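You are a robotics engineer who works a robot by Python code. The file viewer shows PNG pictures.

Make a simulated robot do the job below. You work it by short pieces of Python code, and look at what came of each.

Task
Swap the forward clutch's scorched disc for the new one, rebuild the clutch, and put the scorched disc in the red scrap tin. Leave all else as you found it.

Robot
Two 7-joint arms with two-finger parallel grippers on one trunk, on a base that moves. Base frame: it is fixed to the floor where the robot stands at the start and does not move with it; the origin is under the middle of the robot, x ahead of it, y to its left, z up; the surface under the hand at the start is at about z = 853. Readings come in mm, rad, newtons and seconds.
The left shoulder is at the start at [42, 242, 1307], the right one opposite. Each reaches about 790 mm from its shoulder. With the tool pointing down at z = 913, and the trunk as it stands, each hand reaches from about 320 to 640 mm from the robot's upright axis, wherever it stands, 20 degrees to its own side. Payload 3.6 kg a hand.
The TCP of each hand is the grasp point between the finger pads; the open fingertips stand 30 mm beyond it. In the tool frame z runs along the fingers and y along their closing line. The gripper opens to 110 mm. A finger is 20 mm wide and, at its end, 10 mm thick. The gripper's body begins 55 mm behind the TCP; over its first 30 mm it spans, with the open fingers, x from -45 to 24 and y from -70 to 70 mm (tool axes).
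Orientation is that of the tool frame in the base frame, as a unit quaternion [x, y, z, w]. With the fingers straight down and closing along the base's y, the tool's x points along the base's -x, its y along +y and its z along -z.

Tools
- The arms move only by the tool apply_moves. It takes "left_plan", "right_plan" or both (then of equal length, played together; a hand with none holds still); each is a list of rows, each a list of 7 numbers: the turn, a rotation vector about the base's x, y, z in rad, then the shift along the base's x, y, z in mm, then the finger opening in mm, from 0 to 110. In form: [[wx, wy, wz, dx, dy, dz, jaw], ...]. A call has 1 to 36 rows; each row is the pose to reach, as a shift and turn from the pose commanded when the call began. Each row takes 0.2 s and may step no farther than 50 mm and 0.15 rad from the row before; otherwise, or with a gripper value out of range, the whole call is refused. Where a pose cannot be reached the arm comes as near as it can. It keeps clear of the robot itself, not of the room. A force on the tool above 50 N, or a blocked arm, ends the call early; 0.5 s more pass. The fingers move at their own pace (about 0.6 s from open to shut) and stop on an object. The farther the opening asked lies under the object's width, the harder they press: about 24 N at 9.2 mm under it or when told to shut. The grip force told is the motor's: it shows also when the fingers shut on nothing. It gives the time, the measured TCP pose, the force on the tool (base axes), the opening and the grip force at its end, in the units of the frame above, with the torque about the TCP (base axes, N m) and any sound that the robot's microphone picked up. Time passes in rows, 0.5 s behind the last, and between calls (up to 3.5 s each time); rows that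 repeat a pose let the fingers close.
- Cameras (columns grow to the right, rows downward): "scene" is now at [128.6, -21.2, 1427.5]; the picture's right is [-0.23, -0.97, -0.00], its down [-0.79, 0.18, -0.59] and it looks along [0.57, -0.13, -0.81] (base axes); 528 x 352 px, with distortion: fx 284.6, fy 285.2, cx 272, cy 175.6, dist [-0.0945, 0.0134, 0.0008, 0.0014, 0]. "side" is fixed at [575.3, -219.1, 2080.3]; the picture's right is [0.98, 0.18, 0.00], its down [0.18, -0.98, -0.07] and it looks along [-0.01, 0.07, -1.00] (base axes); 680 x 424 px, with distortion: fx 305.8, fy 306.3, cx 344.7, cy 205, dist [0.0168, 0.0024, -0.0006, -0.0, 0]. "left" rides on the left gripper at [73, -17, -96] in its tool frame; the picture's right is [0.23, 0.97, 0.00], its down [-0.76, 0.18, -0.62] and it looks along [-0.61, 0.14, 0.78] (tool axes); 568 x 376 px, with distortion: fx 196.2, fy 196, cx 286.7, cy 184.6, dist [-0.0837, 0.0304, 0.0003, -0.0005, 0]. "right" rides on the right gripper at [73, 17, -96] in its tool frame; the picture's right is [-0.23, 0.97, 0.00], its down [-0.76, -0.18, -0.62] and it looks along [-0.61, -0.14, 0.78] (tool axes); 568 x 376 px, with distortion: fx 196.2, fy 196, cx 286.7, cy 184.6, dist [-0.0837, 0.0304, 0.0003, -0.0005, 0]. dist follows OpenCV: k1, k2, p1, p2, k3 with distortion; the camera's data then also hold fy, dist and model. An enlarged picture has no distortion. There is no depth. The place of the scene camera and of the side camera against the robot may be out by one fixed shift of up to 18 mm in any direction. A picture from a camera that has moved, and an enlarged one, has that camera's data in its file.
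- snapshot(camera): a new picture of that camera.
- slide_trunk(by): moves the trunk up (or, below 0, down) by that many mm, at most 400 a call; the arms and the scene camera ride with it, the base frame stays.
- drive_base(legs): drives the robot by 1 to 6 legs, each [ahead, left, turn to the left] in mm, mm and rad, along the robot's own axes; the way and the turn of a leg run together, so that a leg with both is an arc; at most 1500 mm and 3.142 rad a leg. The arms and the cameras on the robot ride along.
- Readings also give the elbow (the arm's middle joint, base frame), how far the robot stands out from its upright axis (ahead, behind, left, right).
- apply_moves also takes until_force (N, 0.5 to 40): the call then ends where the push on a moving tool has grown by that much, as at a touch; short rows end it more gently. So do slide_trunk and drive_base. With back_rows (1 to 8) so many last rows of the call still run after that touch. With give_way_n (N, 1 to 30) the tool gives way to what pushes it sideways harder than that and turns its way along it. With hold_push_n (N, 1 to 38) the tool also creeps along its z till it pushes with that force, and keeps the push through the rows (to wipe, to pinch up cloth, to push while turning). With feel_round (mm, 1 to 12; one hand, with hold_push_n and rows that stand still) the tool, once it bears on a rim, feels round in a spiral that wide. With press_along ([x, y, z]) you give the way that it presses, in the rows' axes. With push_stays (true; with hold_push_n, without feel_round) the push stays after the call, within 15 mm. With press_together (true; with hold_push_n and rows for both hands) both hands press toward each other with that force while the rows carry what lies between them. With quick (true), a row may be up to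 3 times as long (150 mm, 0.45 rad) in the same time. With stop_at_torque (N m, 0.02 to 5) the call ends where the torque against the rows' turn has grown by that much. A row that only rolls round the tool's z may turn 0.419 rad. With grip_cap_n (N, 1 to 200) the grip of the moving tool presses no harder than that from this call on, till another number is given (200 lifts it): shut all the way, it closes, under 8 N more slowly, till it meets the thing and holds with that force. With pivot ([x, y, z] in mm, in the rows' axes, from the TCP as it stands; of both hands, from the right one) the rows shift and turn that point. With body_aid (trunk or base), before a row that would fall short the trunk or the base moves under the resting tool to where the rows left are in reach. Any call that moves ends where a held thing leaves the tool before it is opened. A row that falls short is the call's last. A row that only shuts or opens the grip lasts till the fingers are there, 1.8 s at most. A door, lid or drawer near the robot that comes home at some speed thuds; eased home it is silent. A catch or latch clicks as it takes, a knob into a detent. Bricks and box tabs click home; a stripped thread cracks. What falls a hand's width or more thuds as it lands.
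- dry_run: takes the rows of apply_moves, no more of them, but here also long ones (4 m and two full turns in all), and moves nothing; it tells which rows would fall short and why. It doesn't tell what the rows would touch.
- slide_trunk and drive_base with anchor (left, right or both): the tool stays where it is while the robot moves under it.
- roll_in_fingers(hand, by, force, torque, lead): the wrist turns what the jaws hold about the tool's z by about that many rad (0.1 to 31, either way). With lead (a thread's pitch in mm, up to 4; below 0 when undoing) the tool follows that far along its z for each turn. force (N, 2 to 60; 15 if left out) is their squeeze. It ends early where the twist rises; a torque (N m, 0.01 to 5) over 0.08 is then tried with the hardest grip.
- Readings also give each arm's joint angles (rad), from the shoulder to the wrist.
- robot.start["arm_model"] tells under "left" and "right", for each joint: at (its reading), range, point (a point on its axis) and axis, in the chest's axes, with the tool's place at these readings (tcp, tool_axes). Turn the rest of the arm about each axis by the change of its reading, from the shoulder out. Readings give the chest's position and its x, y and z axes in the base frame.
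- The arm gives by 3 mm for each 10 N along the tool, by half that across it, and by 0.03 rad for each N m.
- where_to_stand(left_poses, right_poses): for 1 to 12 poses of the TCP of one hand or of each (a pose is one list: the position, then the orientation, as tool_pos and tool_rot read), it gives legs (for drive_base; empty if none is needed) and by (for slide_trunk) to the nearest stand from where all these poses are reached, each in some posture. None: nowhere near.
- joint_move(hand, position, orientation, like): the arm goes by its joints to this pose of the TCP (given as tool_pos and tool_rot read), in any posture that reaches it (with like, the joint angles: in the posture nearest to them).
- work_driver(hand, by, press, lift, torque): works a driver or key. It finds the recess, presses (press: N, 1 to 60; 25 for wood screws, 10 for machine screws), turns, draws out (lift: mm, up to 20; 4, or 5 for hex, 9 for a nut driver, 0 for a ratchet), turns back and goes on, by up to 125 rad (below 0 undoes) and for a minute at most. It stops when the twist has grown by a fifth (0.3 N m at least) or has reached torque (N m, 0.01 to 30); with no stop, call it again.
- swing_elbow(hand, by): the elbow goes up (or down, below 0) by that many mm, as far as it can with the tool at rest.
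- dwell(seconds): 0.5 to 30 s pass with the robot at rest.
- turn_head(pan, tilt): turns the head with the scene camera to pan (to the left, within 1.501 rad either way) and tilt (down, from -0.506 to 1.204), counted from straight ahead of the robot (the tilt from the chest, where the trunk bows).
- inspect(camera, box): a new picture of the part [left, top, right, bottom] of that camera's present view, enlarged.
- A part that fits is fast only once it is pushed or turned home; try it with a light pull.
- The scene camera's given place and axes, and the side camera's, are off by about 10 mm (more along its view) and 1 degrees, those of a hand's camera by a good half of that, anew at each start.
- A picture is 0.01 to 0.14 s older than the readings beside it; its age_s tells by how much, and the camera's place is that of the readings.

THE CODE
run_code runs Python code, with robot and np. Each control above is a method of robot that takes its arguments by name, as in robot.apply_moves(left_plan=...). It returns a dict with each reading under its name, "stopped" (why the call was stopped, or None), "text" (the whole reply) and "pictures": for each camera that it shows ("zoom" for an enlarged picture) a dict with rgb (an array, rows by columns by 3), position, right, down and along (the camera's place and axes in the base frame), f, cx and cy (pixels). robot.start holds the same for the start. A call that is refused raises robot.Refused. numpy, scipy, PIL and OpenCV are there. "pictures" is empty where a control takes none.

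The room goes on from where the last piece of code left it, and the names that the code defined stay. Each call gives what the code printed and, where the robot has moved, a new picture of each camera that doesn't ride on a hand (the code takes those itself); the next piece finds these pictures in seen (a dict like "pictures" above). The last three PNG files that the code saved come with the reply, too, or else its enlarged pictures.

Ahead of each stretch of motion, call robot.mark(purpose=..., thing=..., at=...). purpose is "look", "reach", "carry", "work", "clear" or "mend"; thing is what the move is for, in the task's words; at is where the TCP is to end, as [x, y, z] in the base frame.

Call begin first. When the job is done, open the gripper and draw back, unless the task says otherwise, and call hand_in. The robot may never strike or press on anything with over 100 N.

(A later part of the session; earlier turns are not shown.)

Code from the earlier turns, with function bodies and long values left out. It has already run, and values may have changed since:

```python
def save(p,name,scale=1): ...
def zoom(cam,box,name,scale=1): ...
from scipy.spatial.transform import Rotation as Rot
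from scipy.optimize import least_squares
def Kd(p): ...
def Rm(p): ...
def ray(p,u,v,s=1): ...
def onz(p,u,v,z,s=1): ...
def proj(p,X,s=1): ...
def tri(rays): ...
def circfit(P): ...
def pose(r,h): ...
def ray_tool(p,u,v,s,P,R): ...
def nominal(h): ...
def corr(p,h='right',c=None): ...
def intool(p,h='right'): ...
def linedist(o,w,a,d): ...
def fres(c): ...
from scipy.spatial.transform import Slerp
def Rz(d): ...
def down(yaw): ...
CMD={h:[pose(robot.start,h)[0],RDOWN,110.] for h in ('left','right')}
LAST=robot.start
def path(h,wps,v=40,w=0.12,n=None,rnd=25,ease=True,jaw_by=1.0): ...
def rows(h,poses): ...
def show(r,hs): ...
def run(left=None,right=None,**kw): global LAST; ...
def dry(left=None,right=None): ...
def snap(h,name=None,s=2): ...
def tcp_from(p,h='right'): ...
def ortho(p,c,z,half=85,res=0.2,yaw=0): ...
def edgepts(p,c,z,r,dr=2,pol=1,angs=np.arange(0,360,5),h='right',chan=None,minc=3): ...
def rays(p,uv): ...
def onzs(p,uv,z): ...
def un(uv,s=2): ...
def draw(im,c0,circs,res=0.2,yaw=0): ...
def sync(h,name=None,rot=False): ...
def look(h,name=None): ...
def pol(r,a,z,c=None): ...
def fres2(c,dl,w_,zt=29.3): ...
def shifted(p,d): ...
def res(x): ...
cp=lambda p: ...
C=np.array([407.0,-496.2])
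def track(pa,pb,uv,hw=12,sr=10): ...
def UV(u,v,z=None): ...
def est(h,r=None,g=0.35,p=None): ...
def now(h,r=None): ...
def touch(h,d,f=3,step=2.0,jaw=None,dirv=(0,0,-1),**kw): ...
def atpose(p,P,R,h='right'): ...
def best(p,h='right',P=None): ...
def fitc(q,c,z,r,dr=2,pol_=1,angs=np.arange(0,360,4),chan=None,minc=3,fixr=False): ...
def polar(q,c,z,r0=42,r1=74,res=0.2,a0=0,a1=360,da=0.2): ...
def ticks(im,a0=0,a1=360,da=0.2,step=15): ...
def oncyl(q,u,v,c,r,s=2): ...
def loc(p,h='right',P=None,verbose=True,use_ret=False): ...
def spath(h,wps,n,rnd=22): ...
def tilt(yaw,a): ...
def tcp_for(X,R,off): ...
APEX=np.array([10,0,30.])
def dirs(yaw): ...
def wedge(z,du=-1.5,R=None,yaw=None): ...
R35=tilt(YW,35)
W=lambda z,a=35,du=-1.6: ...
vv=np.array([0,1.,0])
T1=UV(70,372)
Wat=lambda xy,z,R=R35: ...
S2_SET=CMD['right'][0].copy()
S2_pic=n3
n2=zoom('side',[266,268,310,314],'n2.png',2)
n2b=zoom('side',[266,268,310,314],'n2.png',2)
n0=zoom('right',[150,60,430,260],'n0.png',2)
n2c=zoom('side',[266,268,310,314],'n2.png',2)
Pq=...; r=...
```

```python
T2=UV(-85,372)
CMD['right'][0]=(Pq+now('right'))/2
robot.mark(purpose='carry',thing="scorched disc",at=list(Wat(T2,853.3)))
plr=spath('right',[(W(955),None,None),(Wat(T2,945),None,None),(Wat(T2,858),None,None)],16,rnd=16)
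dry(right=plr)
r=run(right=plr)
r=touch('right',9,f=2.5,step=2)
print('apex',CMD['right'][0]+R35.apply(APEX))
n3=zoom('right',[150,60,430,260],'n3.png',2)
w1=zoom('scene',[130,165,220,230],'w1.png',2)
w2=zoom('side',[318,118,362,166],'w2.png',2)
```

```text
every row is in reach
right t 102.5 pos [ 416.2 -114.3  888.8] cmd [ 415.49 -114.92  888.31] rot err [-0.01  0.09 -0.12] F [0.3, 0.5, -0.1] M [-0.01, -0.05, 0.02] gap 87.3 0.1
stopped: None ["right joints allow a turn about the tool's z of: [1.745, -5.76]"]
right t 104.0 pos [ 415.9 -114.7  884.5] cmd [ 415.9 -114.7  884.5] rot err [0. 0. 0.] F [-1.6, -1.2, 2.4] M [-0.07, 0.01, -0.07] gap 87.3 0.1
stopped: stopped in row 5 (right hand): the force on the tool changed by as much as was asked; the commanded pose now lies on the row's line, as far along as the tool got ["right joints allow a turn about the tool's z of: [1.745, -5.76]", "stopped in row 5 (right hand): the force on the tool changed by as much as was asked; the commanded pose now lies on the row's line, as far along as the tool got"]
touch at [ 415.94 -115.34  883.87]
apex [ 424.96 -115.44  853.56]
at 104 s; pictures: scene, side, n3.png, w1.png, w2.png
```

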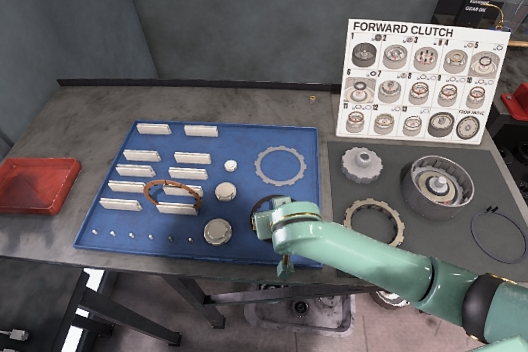

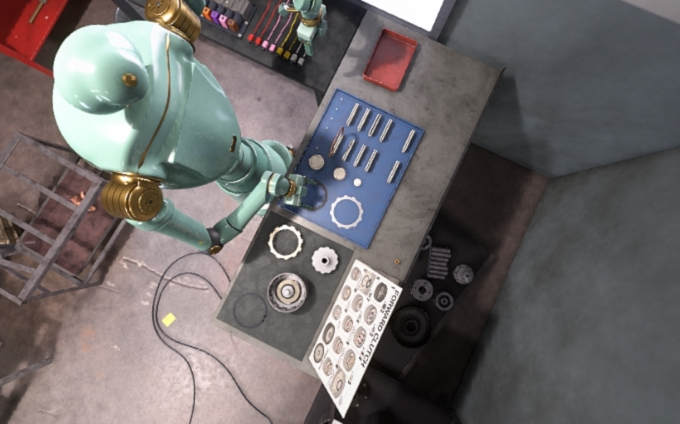

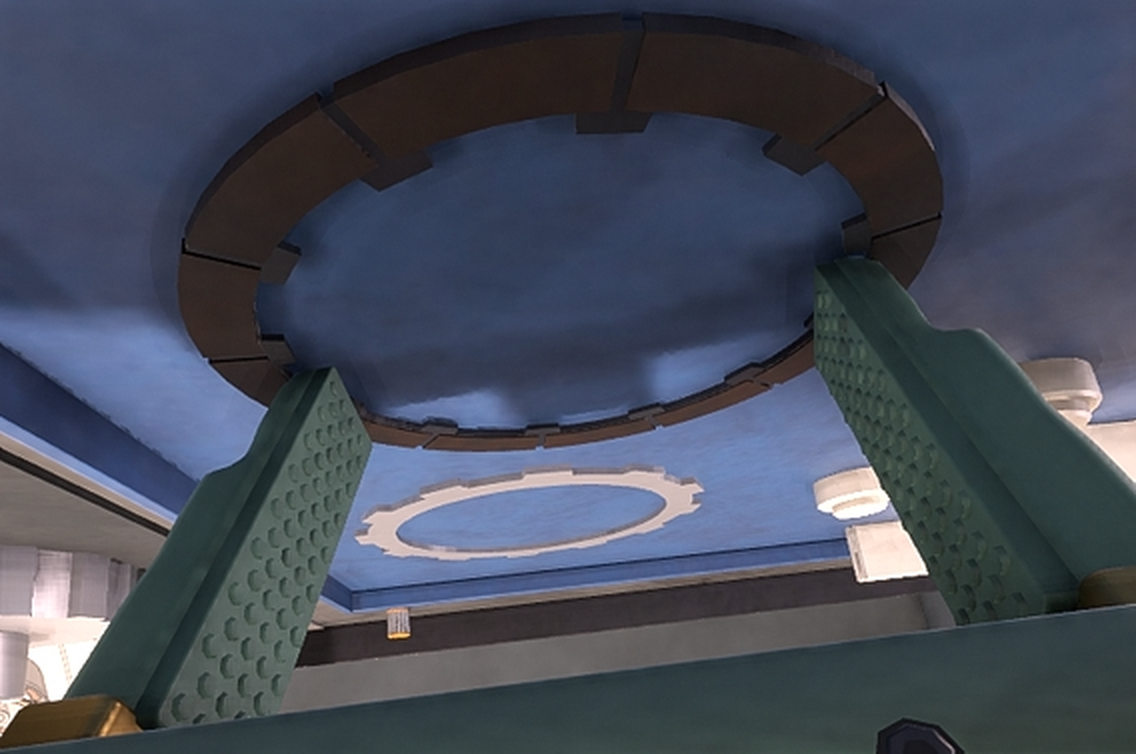

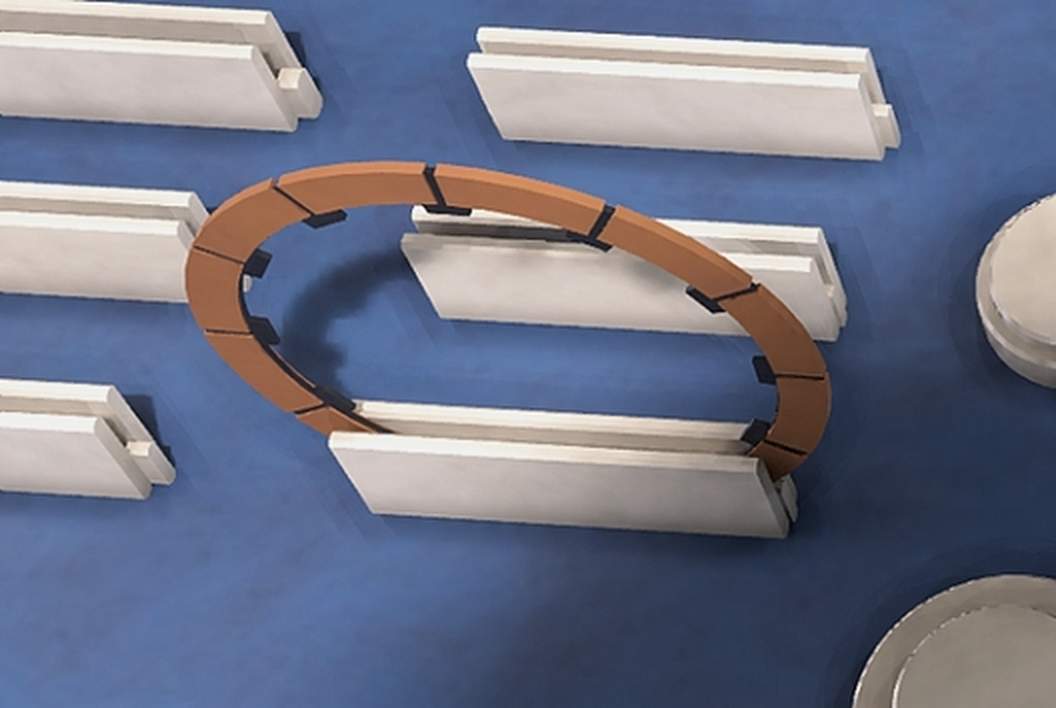

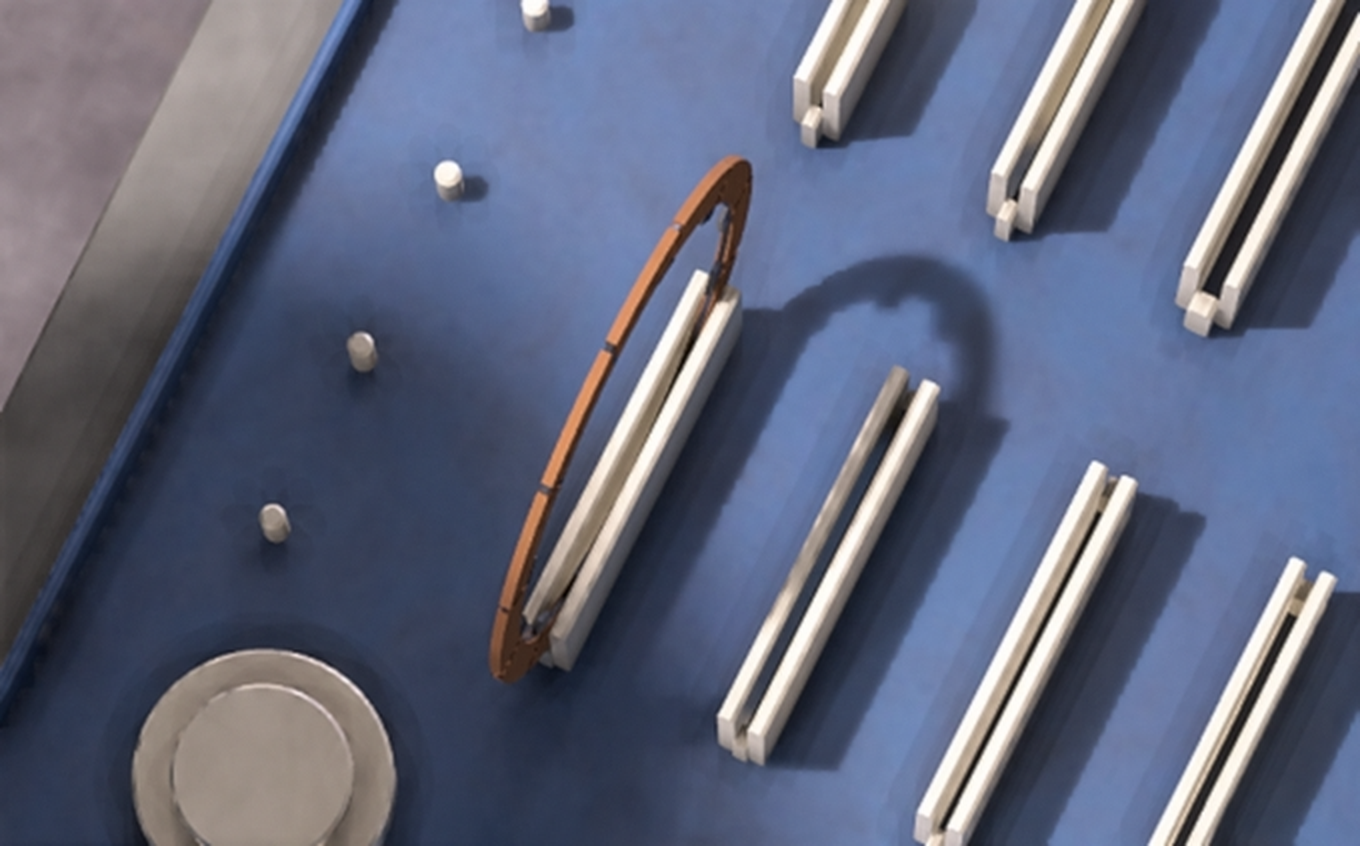

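```python
F1_SET=CMD['right'][0].copy(); F1_pic=n3
# scorched disc and S2 centres in the hand camera
qF=best(n3)
gro=[(633,19),(886,86),(941,216),(182,251),(325,94),(208,360)]
X=onzs(qF,un(gro),853.4+3.2); cF=circfit(X); print('F1',cF,np.degrees(np.arctan2(X[:,1]-cF[0][1],X[:,0]-cF[0][0]))%30)
print('S2 via hand',fitc(atpose(S2_pic,S2_SET,R35),T1+[1.5,-0.5],856.8,53,3,1,chan=(1,0,-1)))
s2s=zoom('side',[322,188,370,236],'s2s.png',2); s2c=zoom('scene',[245,138,315,195],'s2c.png',2)
print('S2 side',fitc(s2s,T1,856.2,53,8,1,chan=(1,0,-1)),'S2 scene',fitc(s2c,T1+[-8,5],856.2,53,14,1,chan=(1,0,-1)))
obj=lambda k,ph: np.c_[62.5*np.cos(np.radians(ph+30*k)),62.5*np.sin(np.radians(ph+30*k))]
gw=[(806,454),(825,377),(757,286),(611,206),(432,166),(275,181),(193,247),(205,332),(295,412)]
gs=[None,None,(505,610),(546,489),(610,347),(677,228),None,None,None]
def disc(x,k):
    c=x[:3]; yaw,lean,ph=x[3:6]; u_,v_=dirs(yaw); up=np.array([0,0,1.])*np.cos(np.radians(lean))+u_*np.sin(np.radians(lean))
    o=obj(k,ph); return c+o[:,:1]*(-v_)+o[:,1:]*up
k=np.arange(9)-1
def f(x):
    X=disc(x,k); r=list((proj(shifted(w1,x[6:9]),X,2)-gw).ravel()/2)
    for i,g in enumerate(gs):
        if g: r+=list((proj(shifted(w2,np.array([2,0,0.])),X[i],2)[0]-g)/2)
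    return np.r_[r,x[6:9]/10,(x[2]-916)/2]
s=least_squares(f,[485,100,916,-15.5,0,5,0,0,0]); print(s.x,s.cost); ND=s.x.copy()
```

```text
F1 (array([ 425.56, -115.31]), np.float64(62.15941153705301), np.float64(0.2475764094689552)) [13.28 12.54 10.52 14.94 12.94 14.42]
S2 via hand (array([ 575.  , -157.32,   52.07]), 77, 0.15)
S2 side (array([ 571.59, -158.47,   51.86]), 90, 0.13) S2 scene (array([ 558.65, -142.79,   50.66]), 90, 0.38)
[487.8   99.64 914.65 -16.51   1.48  -2.15   3.87 -16.41   3.1 ] 14.927588075980907
at 104 s; pictures: s2s.png, s2c.png
```

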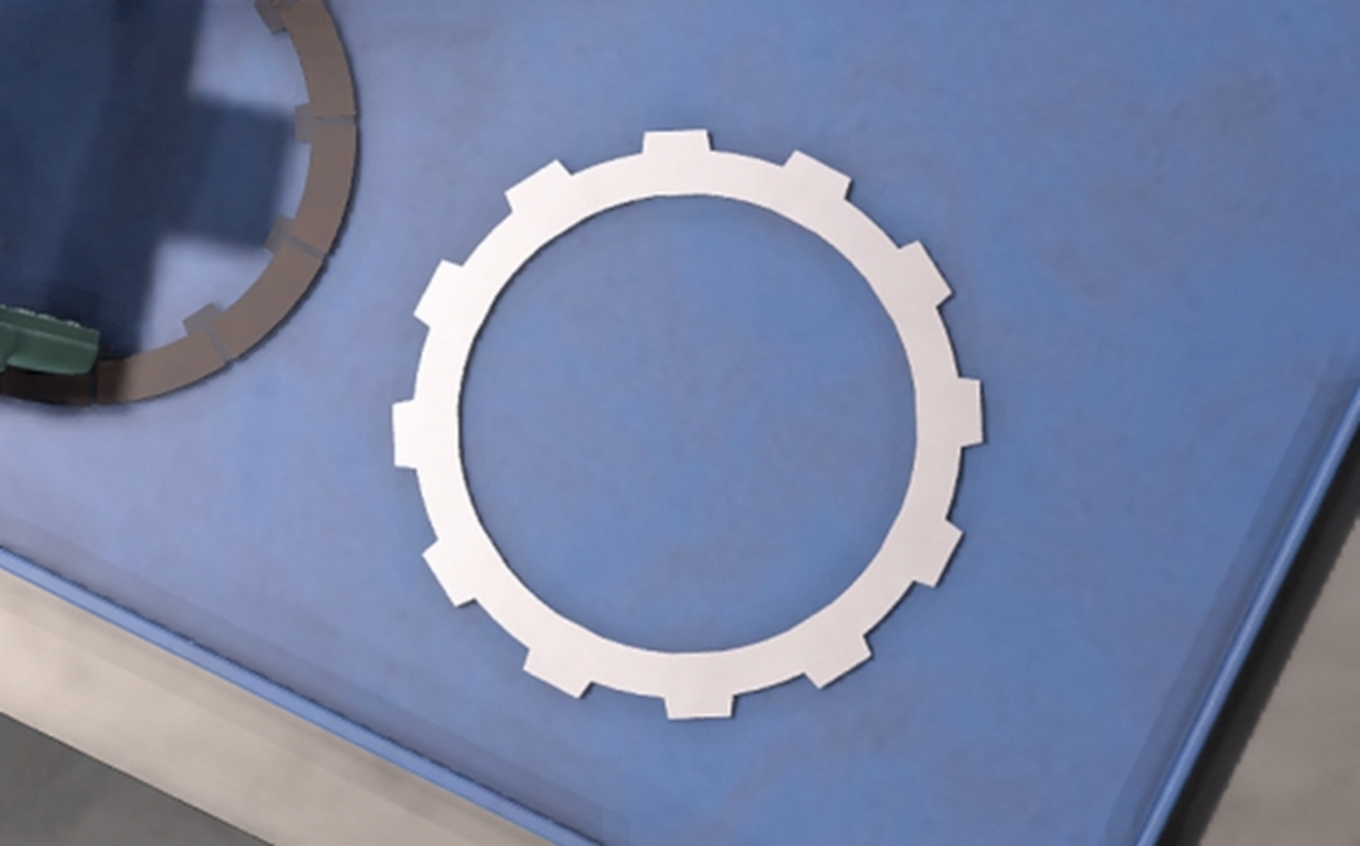

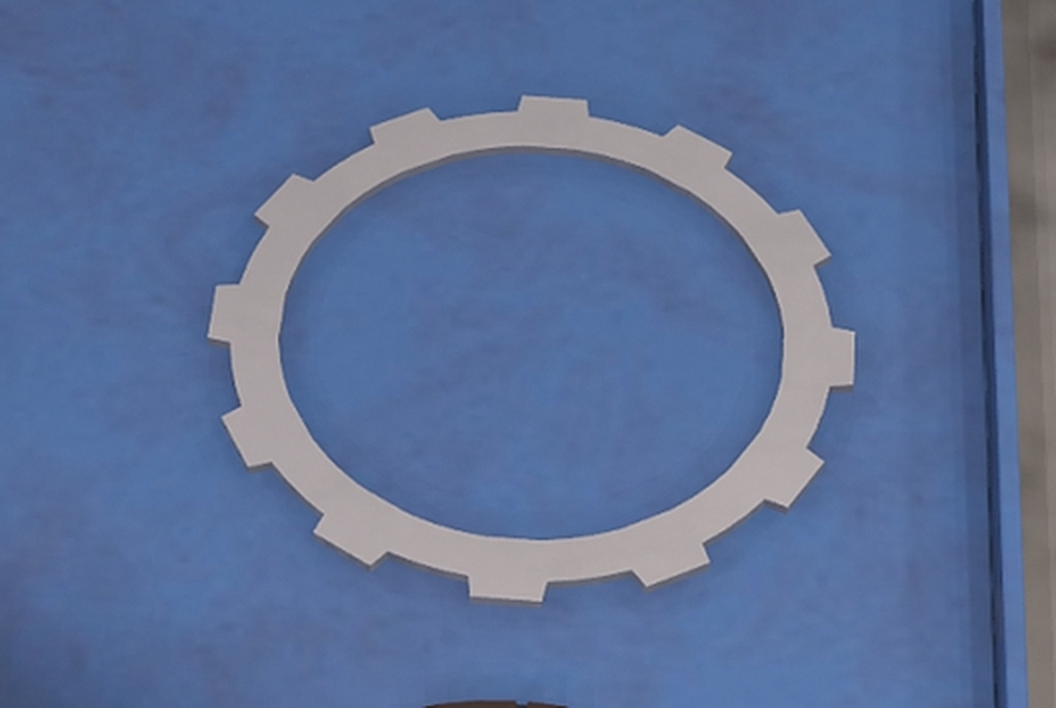

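```python
NC=np.array([489.0,100.6,915.5]); YN=-16.3; uN,vN=dirs(YN); RN=tilt(YN,65); LE=np.array([-10,0,30.])
def nd(p,c=None,R=None): return tcp_for((NC if c is None else c)+p*uN+[0,0,4.2],RN if R is None else R,LE)
p0=CMD['right'][0].copy()
seq=[(p0+[0,0,60],R35,70),(nd(-25)+[0,0,30],RN,66),(nd(-25),RN,66),(nd(5),RN,66),(nd(5)+[0,0,60],RN,80)]
DC=RN.inv().apply(NC-nd(5)); print('disc centre in tool',DC)
RPL=tilt(-15.6,-25)
seq+=[(tcp_for([470,-150,1010],tilt(-16,20),DC),tilt(-16,20),80),(tcp_for([*C,960],RPL,DC),RPL,80),(tcp_for([*C,895],RPL,DC),RPL,80)]
dry(right=seq)
```

```text
disc centre in tool [-4.08 -0.   27.24]
right hand would fall short: row 3 (row 3: the arm would meet the robot's body; short by 9.0 mm and 0.0 rad; another posture of the arm reaches the last pose; with body_aid the robot looks for a place from which the rows are in reach)
at 104 s; pictures: scene, side
```

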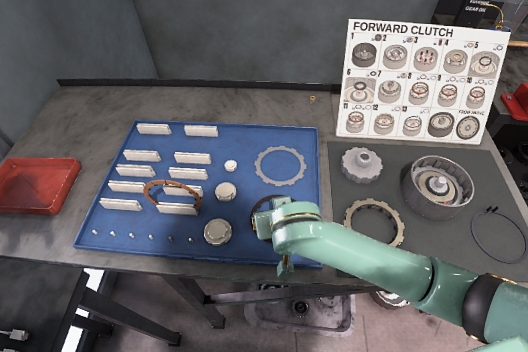

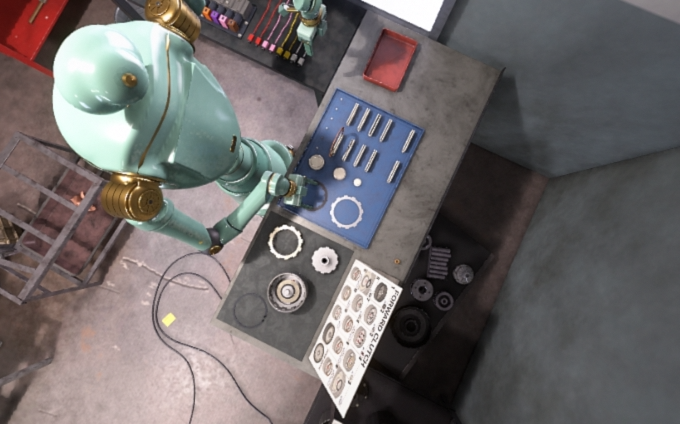

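```python
for A in (62,60,57):
    th=np.radians(90-A); RN=tilt(YN,A); dz=(5/np.tan(th)-5*np.tan(th))/2
    nd=lambda p,c=None,R=None: tcp_for((NC if c is None else c)+p*uN+[0,0,dz],RN if R is None else R,LE)
    DC=RN.inv().apply(NC-nd(5)); RPL=tilt(-15.6,A-90)
    seq=[(p0+[0,0,60],R35,70),(nd(-22)+[0,0,30],RN,66),(nd(-18),RN,66),(nd(5),RN,66),(nd(5)+[0,0,60],RN,80),(tcp_for([470,-150,1010],tilt(-16,20),DC),tilt(-16,20),80),(tcp_for([*C,960],RPL,DC),RPL,80),(tcp_for([*C,895],RPL,DC),RPL,80)]
    print(A,dz,DC); dry(right=seq)
```

```text
62 3.372542584212133 [-4.67 -0.   27.17]
every row is in reach
60 2.886751345948129 [-5.   -0.   27.11]
every row is in reach
57 2.2261434265426807 [-5.41 -0.   27.02]
every row is in reach
at 104 s; pictures: scene, side
```

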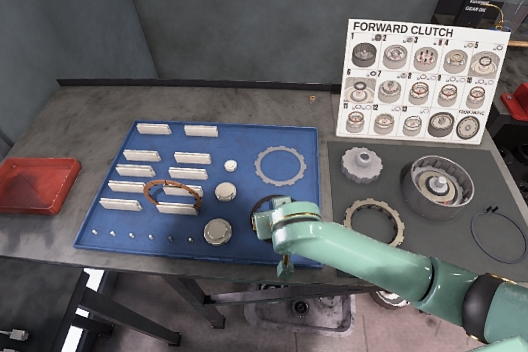

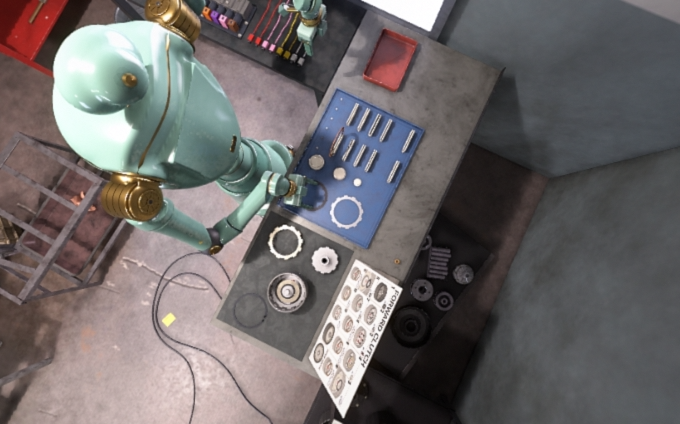

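```python
A=60; RN=tilt(YN,A); dz=2.9
nd=lambda p,c=None,R=None: tcp_for((NC if c is None else c)+p*uN+[0,0,dz],RN if R is None else R,LE)
robot.mark(purpose='clear',thing="scorched disc",at=list(p0+[0,0,22]))
r=run(right=[(p0+[0,0,1],R35,81),(p0+[0,0,5],R35,78),(p0+[0,0,22],R35,76)])
robot.mark(purpose='reach',thing="new disc",at=list(nd(-17)))
Rm1=tilt(-6,43)
pl=spath('right',[(tcp_for(UV(-108,395,935),Rm1,LE),Rm1,70),(nd(-22)+[0,0,18],RN,66),(nd(-17),RN,66)],11,rnd=18)
dry(right=pl)
r=run(right=pl)
est('right',g=0.5)
x0=zoom('right',[150,60,430,260],'x0.png',2)
w1=zoom('scene',[130,165,220,230],'w1.png',2)
w2=zoom('side',[314,114,366,170],'w2.png',2)
```

```text
right t 105.3 pos [ 415.  -115.8  905.8] cmd [ 415.94 -115.34  905.87] rot err [ 0.1   0.09 -0.09] F [0.5, -0.6, 0.5] M [0.01, 0.01, 0.02] gap 75.8 0.1
stopped: None ["right joints allow a turn about the tool's z of: [1.745, -5.76]"]
every row is in reach
right t 108.9 pos [441.9 115.1 923.9] cmd [442.95 114.07 924.74] rot err [-0.23  0.17 -0.04] F [0.0, 0.7, -0.3] M [0.02, -0.04, 0.01] gap 66.7 0.1
stopped: None ["right joints allow a turn about the tool's z of: [0.0, -5.76]"]
est right [443.25 114.74 923.82] err [ 0.3   0.67 -0.92] -> cmd [443.1  114.4  924.28]
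at 109 s; pictures: scene, side, x0.png, w1.png, w2.png
```

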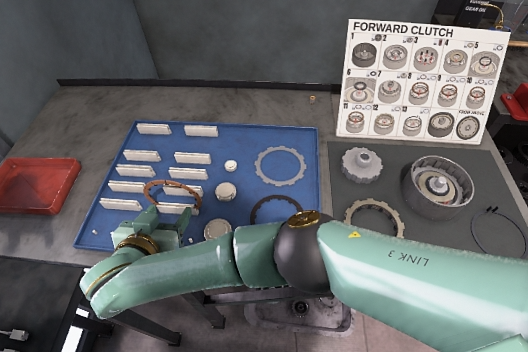

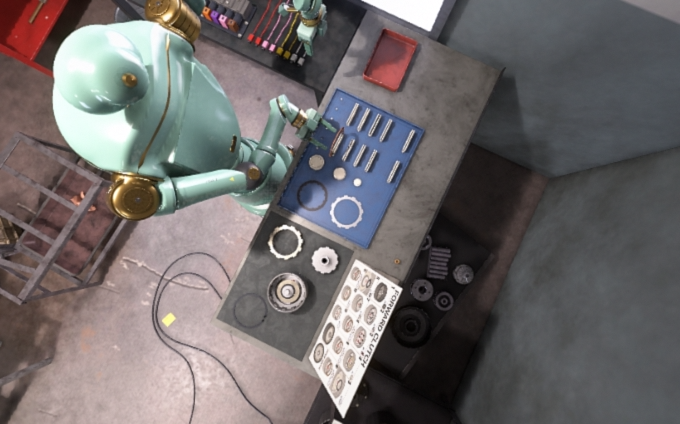

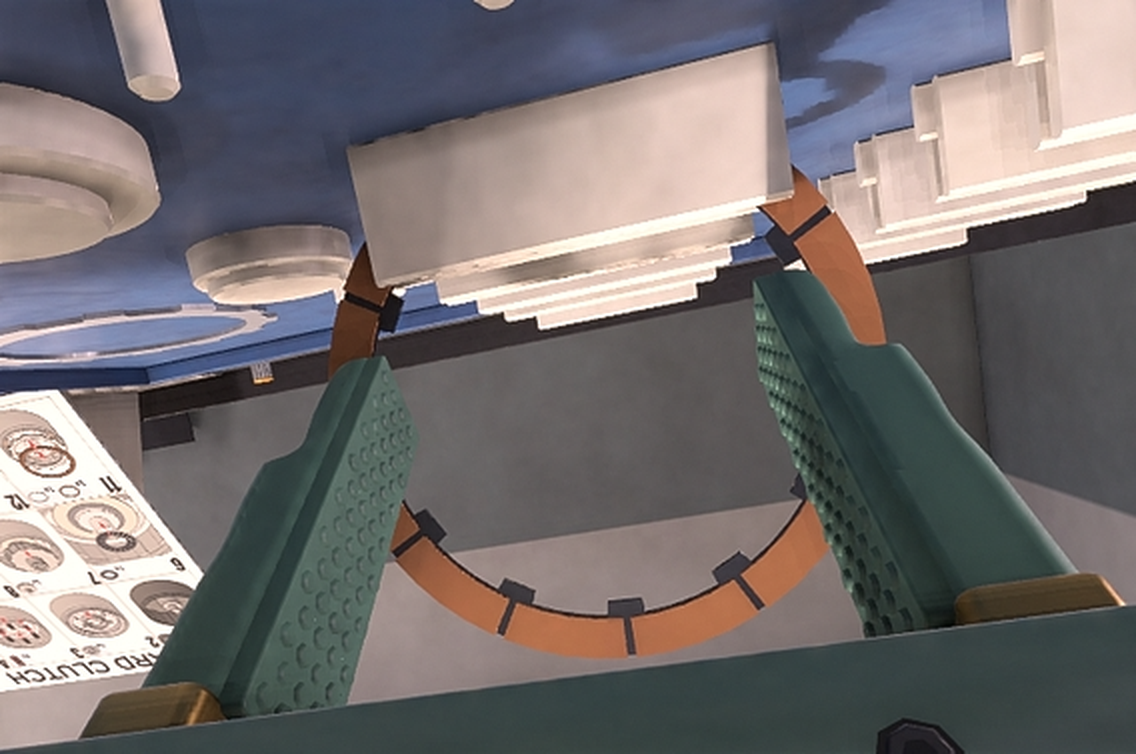

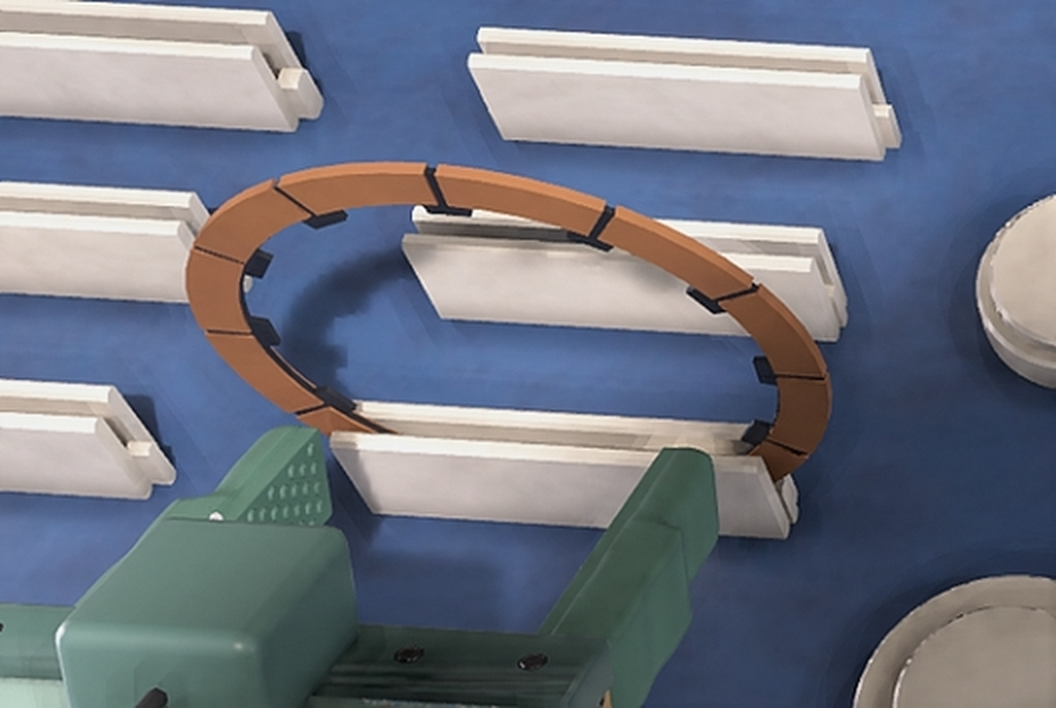

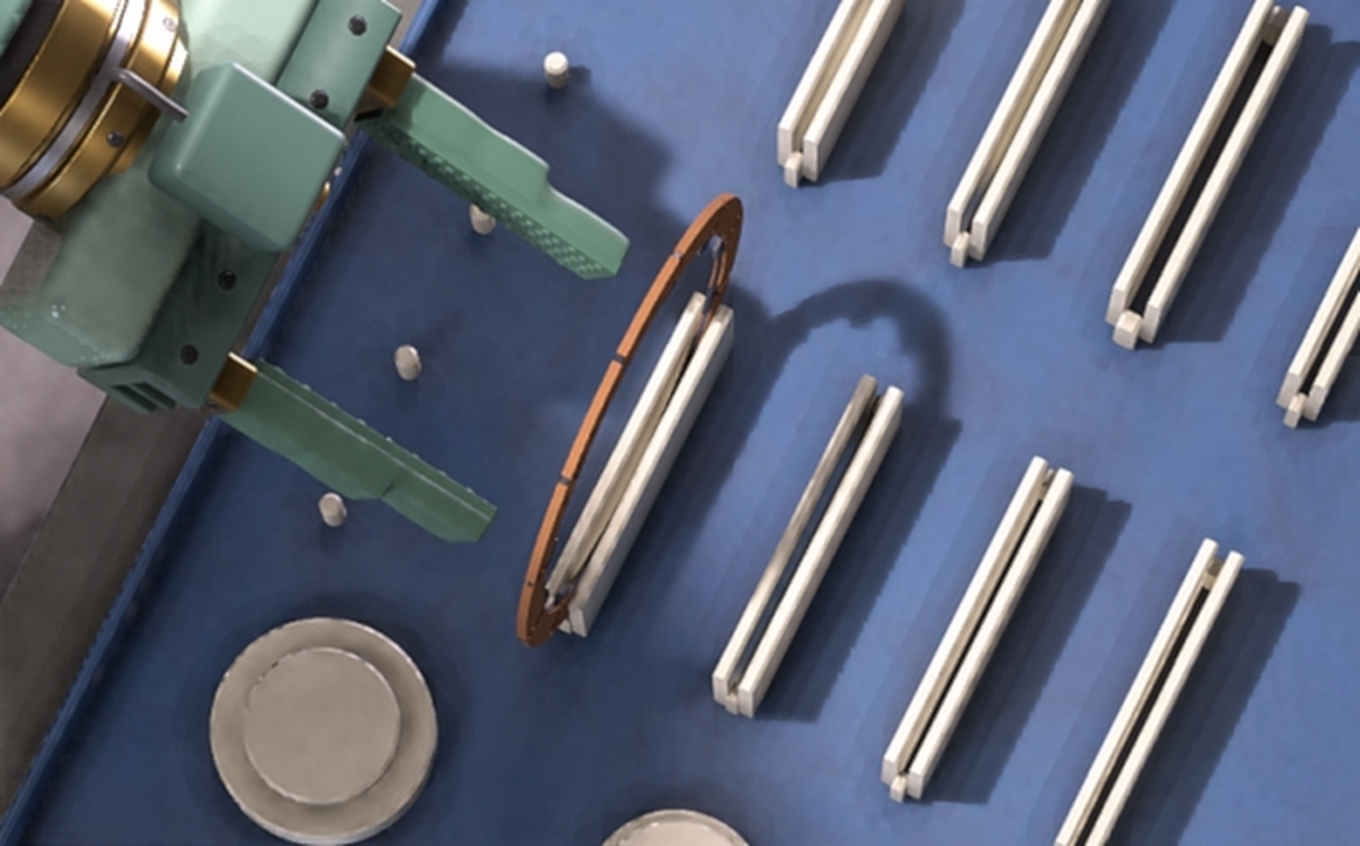

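```python
qx=atpose(x0,CMD['right'][0],Rot.concatenate([tcp_from(x0)[1],pose(LAST,'right')[1]]).mean())
def discp(x,k,r,off=0):
    c=x[:3]; yaw,lean,ph=x[3:6]; u_,v_=dirs(yaw); Z=np.array([0,0,1.]); l=np.radians(lean)
    up=Z*np.cos(l)+u_*np.sin(l); n=u_*np.cos(l)-Z*np.sin(l); a=np.radians(ph+30*np.array(k))
    return c+np.outer(r*np.cos(a),-v_)+np.outer(r*np.sin(a),up)+off*n
ko=[-1,1,2,3,4,7]; uo=[(345,296),(393,557),(501,634),(632,654),(761,606),(832,210)]
ut=[(399,315),(436,521),(519,585),(625,599),(726,562),(775,252)]
def f(x):
    return np.r_[(proj(qx,discp(x,ko,62.1,-1.1),2)-uo).ravel()/2,(proj(qx,discp(x,ko,48.7,-0.3),2)-ut).ravel()/3,(x[3]+16.3)/1.0]
s=least_squares(f,[*NC,-16.3,1.5,-2]); print(s.x,s.cost)
d=s.x[:3]-NC; print('du,dv,dz',d@uN,d@vN,d[2])
# side camera check of the stand-off
a=onz(w2,628,243,NC[2]+3,2); b=onz(w2,495,510,NC[2]+3,2); e1_=onz(w2,731,195,NC[2]+10,2); e2_=onz(w2,531,643,NC[2]-10,2)
print('tips',a,b,'disc ends',e1_,e2_,'stand-off',((e1_+e2_)/2-(a+b)/2)@uN,((e1_+e2_)/2-(a+b)/2)@vN)
```

```text
[492.09 101.6  917.3  -16.46   0.6   -2.32] 2.0874926706515535
du,dv,dz 2.687917735389582 1.8232754455781652 1.802883327632344
tips [478.23 143.7  918.5 ] [457.27  69.56 918.5 ] disc ends [502.35 158.37 925.5 ] [471.29  40.3  905.5 ] stand-off 20.351503363405488 -1.650560868558039
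at 109 s; pictures: none, as the robot has not moved
```

```python
ND=s.x.copy(); NC=ND[:3].copy()
robot.mark(purpose='reach',thing="new disc",at=list(nd(5.3)))
r=run(right=[(nd(-12),RN,67),(nd(-3),RN,68),(nd(3),RN,68),(nd(5.3),RN,68)])
w2=zoom('side',[314,114,366,170],'w2.png',2)
x1=zoom('right',[150,60,430,260],'x1.png',2)
print(now('right'))
```

```text
right t 109.9 pos [467.1 109.3 927.4] cmd [467.44 108.8  926.54] rot err [-0.25  0.17  0.21] F [0.1, -0.1, 0.6] M [0.01, 0.0, 0.0] gap 68.2 0.0
stopped: None ["right joints allow a turn about the tool's z of: [0.524, -5.585]"]
[467.32 108.92 926.88]
at 110 s; pictures: scene, side, w2.png, x1.png
```

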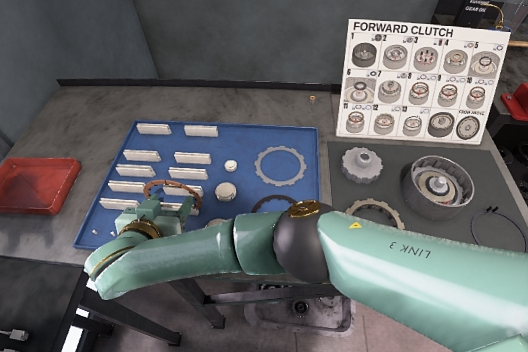

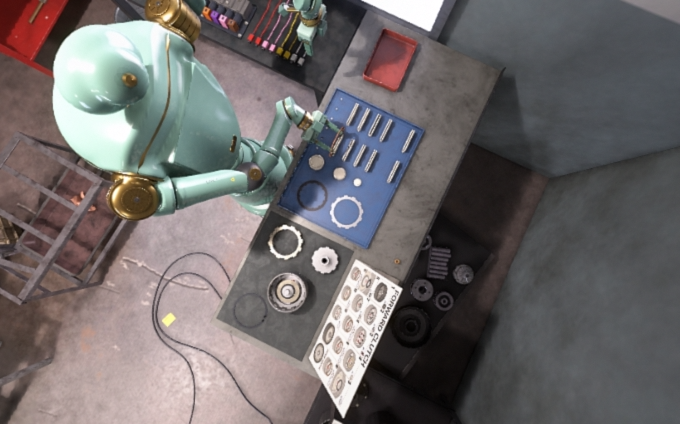

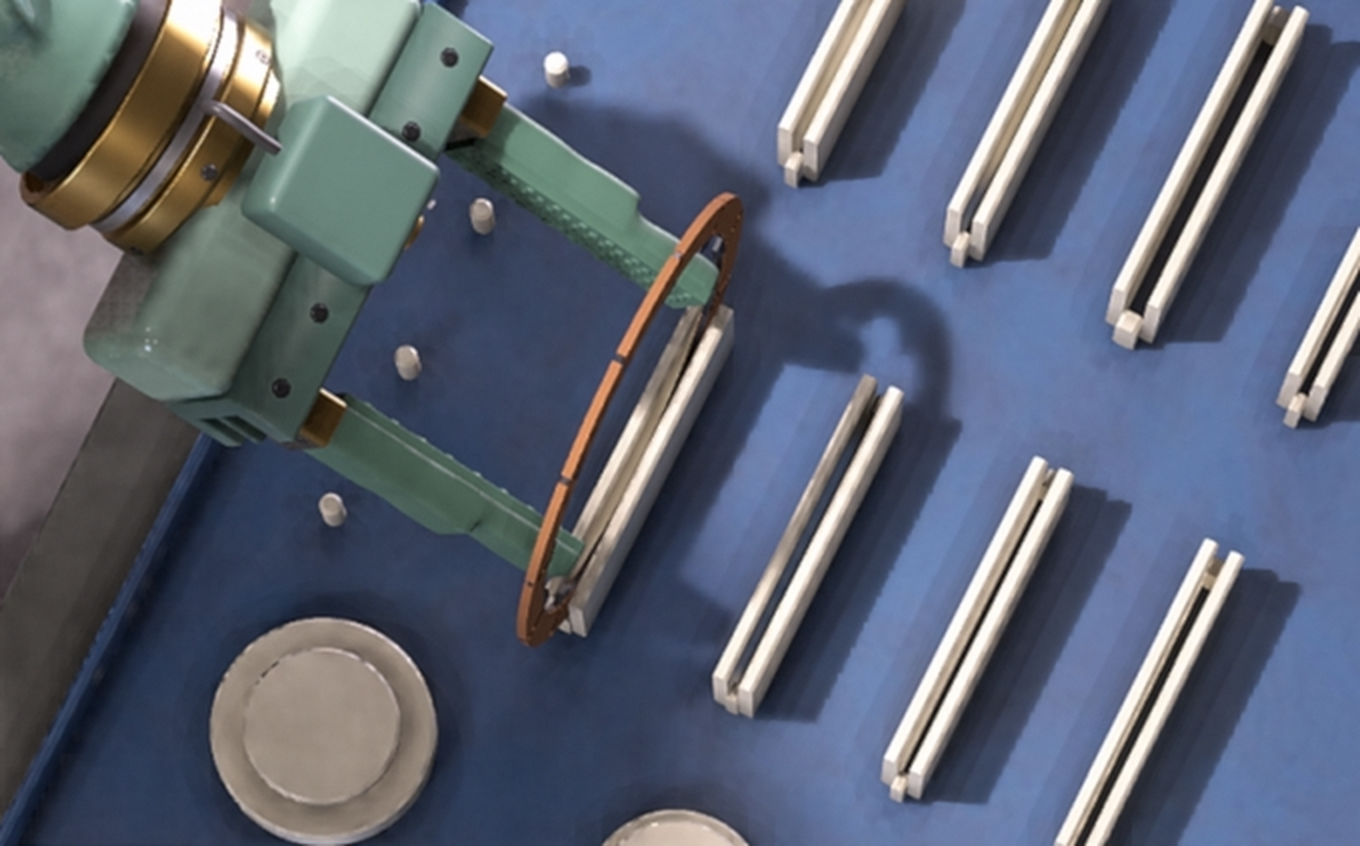

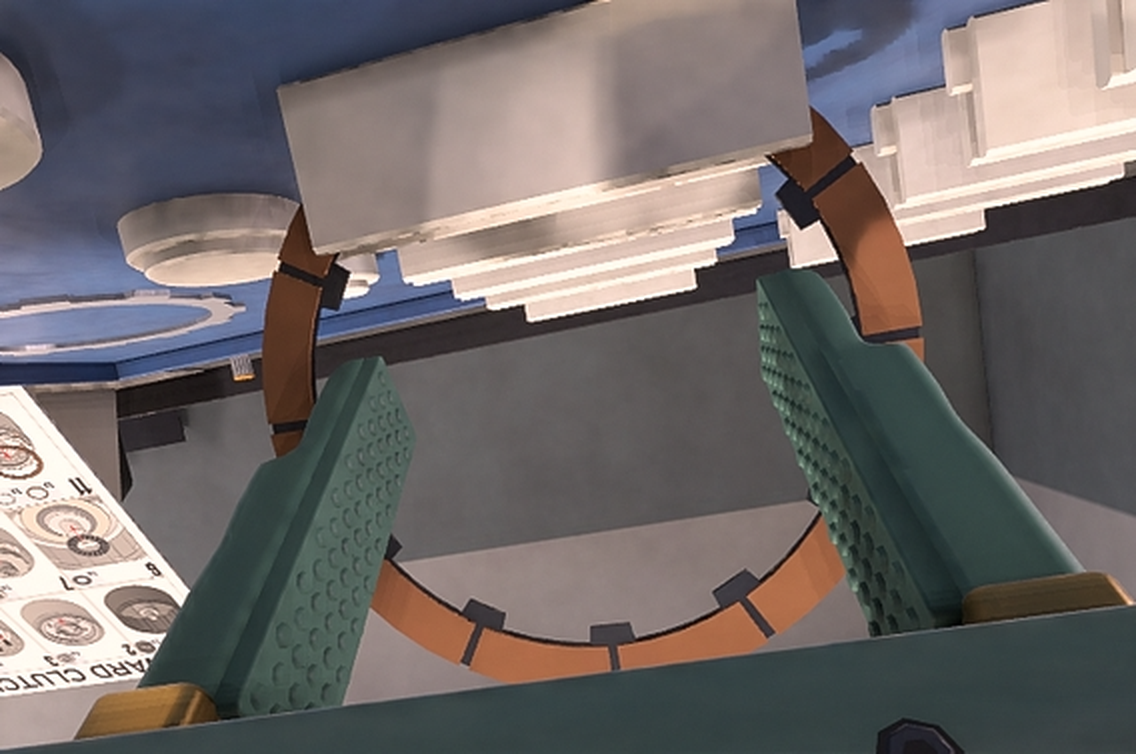

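```python
def fitdisc(pic,ko,uo,kt,ut,x0_,P=None,R=None):
    q=atpose(pic,CMD['right'][0] if P is None else P,CMD['right'][1] if R is None else R)
    f=lambda x: np.r_[(proj(q,discp(x,ko,62.1,-1.1),2)-uo).ravel()/2,(proj(q,discp(x,kt,48.7,-0.3),2)-ut).ravel()/3]
    s=least_squares(f,x0_); return s.x,s.cost
xx,c_=fitdisc(x1,[-1,0,2,3,4,6,7],[(279,266),(272,429),(466,663),(615,670),(772,635),(920,333),(855,159)],[-1,2,3,4,7],[(345,290),(487,606),(611,623),(731,580),(788,211)],ND)
le=CMD['right'][0]+RN.apply(LE); d=le-xx[:3]; print(xx,c_,'LE beyond disc',d@uN,'dv',d@vN,'dz',d[2])
assert 3.8<d@uN<7.5
g=nd(5.3)
r=run(right=[(g,RN,76),(g+[0,0,0.8],RN,83)])
if r['right_finger_gap']<80:
    robot.mark(purpose='carry',thing="new disc",at=list(g+[0,0,52]))
    r=run(right=[(g+[0,0,z],RN,83) for z in (4,11,21,33,44,52)])
    x2=zoom('right',[150,60,430,260],'x2.png',2)
    w1=zoom('scene',[115,160,220,240],'w1.png',2)
```

```text
[492.58 100.95 915.56 -15.63   2.    -2.58] 31.575069061443898 LE beyond disc 4.651232589266332 dv 0.4819477491181459 dz 4.64192457643685
right t 115.5 pos [467.5 109.  927.5] cmd [467.44 108.8  927.34] rot err [-0.28  0.28  0.05] F [-0.3, -0.5, 0.3] M [-0.02, 0.04, -0.03] gap 78.0 0.0
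stopped: None ["right joints allow a turn about the tool's z of: [0.524, -5.76]"]
right t 117.1 pos [468.2 109.1 980.6] cmd [467.44 108.8  978.54] rot err [-0.27  0.33  0.06] F [0.6, 0.0, 0.2] M [0.02, 0.03, -0.02] gap 78.0 0.1
stopped: None ["right joints allow a turn about the tool's z of: [0.698, -5.76]"]
at 117 s; pictures: scene, side, x2.png, w1.png
```

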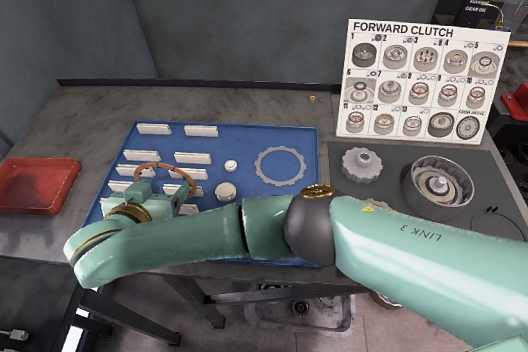

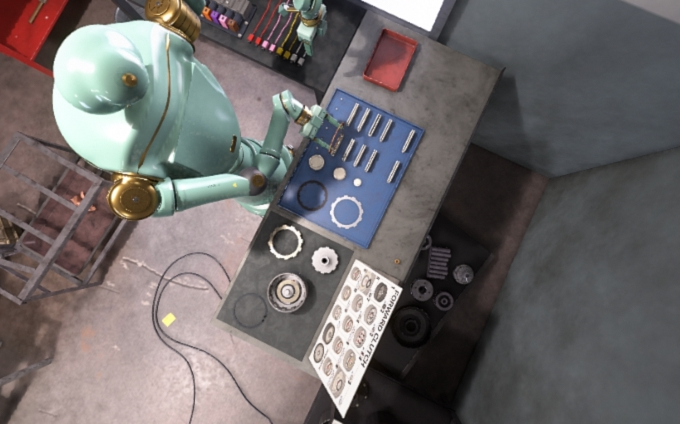

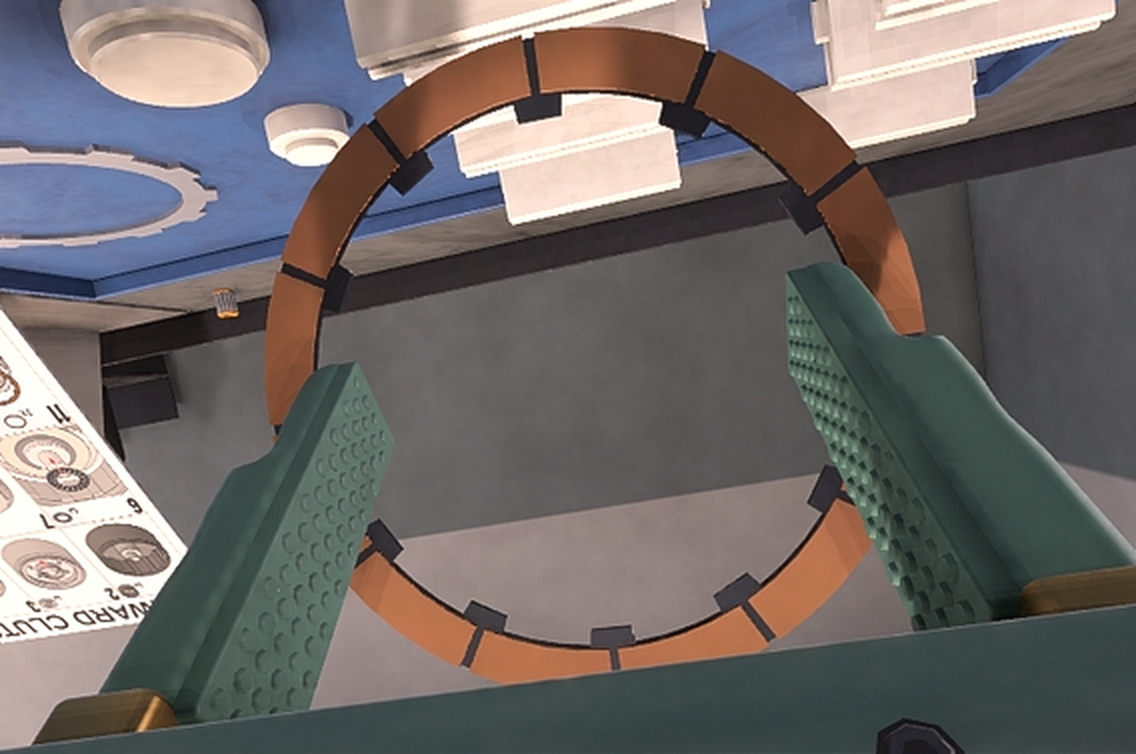

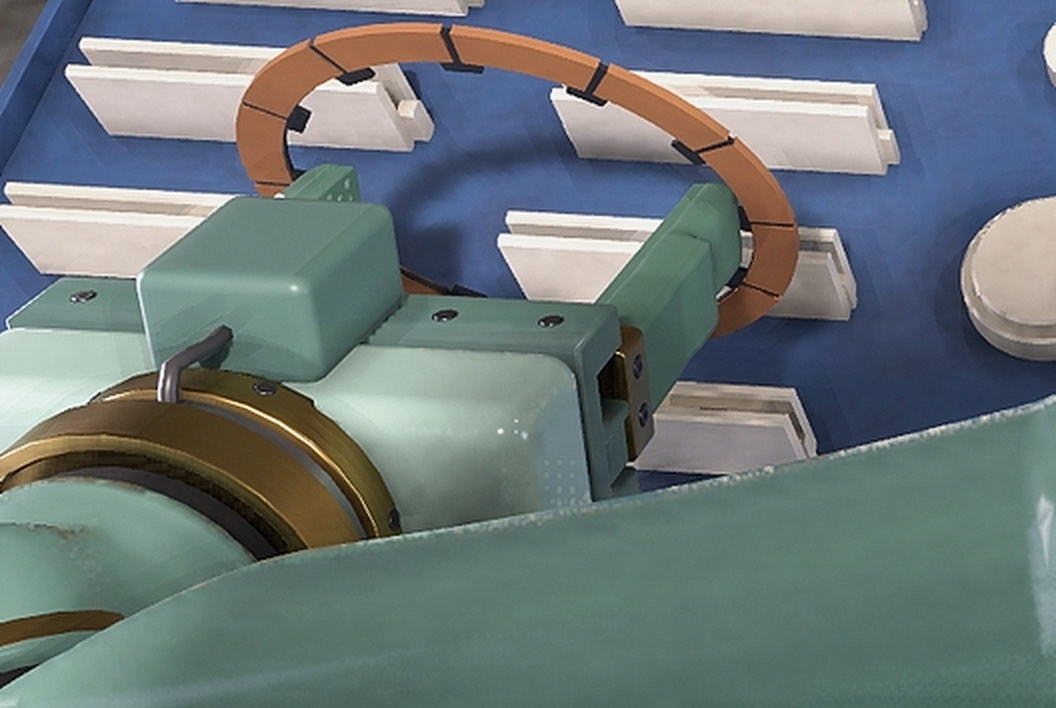

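```python
ko=[-1,-2,-3,-4,-5,2,3,4]; uo=[(281,267),(373,121),(528,38),(711,52),(860,164),(466,666),(616,672),(773,640)]
kt=[-1,-2,-3,-4,-5,1,2,3,4,5]; ut=[(347,292),(419,181),(539,120),(681,128),(792,219),(391,533),(489,609),(612,626),(732,582),(816,481)]
xx,c_=fitdisc(x2,ko,uo,kt,ut,ND+[0,0,52,0,0,0]); print(xx,c_)
def discframe(x):
    c=x[:3]; e1=discp(x,[0],1.0)[0]-c; n=discp(x,[0],0.0,1.0)[0]-c   # e1: a tooth; n: away from the hand
    return c,e1,n
c,e1,n=discframe(xx); P,R,_=CMD['right']
DC=R.inv().apply(c-P); e1t=R.inv().apply(e1); nt=R.inv().apply(n); print('in tool',DC,e1t,nt,'LE beyond',(LE-DC)@nt)
def placeR(e1t,nt,ang):
    a=np.radians(ang); return Rot.align_vectors([[0,0,-1.],[np.cos(a),np.sin(a),0]],[nt,e1t],weights=[10,1])[0]
RPL=placeR(e1t,nt,-15.6-90); print(RPL.apply([0,0,1]),RPL.apply([0,1,0]))
Rmid=Slerp([0,1],Rot.concatenate([RN,RPL]))
dp=lambda X,R: tcp_for(X,R,DC)
wps=[(dp([470,20,1000],Rmid(0.15)),Rmid(0.15),None),(dp([420,-380,975],Rmid(0.9)),Rmid(0.9),None),(dp([*C,962],RPL),RPL,None),(dp([*C,930],RPL),RPL,None)]
pl=spath('right',wps,25,rnd=22)
print(np.array([p+r_.apply(DC) for p,r_,_ in pl]))
dry(right=pl)
```

```text
[493.21 101.24 968.21 -16.     1.28  -2.93] 38.96257666508782
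in tool [-4.48 -0.02 28.42] [ 0.04 -1.    0.03] [-0.48  0.01  0.88] LE beyond 4.033681417749321
[-0.47  0.1  -0.88] [ 0.22  0.98 -0.01]
[[ 491.26   94.22  970.93]
 [ 488.08   82.82  975.35]
 [ 484.11   68.79  980.81]
 [ 479.35   52.14  987.32]
 [ 473.72   31.87  994.71]
 [ 469.05    7.76  998.11]
 [ 465.82  -20.56  996.02]
 [ 462.38  -51.97  993.12]
 [ 458.66  -84.33  990.3 ]
 [ 454.55 -118.6   987.52]
 [ 450.16 -153.83  984.92]
 [ 445.52 -190.    982.53]
 [ 440.63 -227.14  980.38]
 [ 435.79 -263.28  978.6 ]
 [ 431.04 -298.45  977.17]
 [ 426.4  -332.64  976.06]
 [ 422.02 -364.89  975.21]
 [ 418.16 -396.21  973.09]
 [ 414.98 -424.65  969.93]
 [ 412.13 -450.14  967.07]
 [ 409.61 -472.69  964.58]
 [ 407.83 -487.46  959.1 ]
 [ 407.12 -494.59  949.55]
 [ 407.   -496.2   937.99]
 [ 407.   -496.2   930.  ]]
every row is in reach
at 117 s; pictures: scene, side
```

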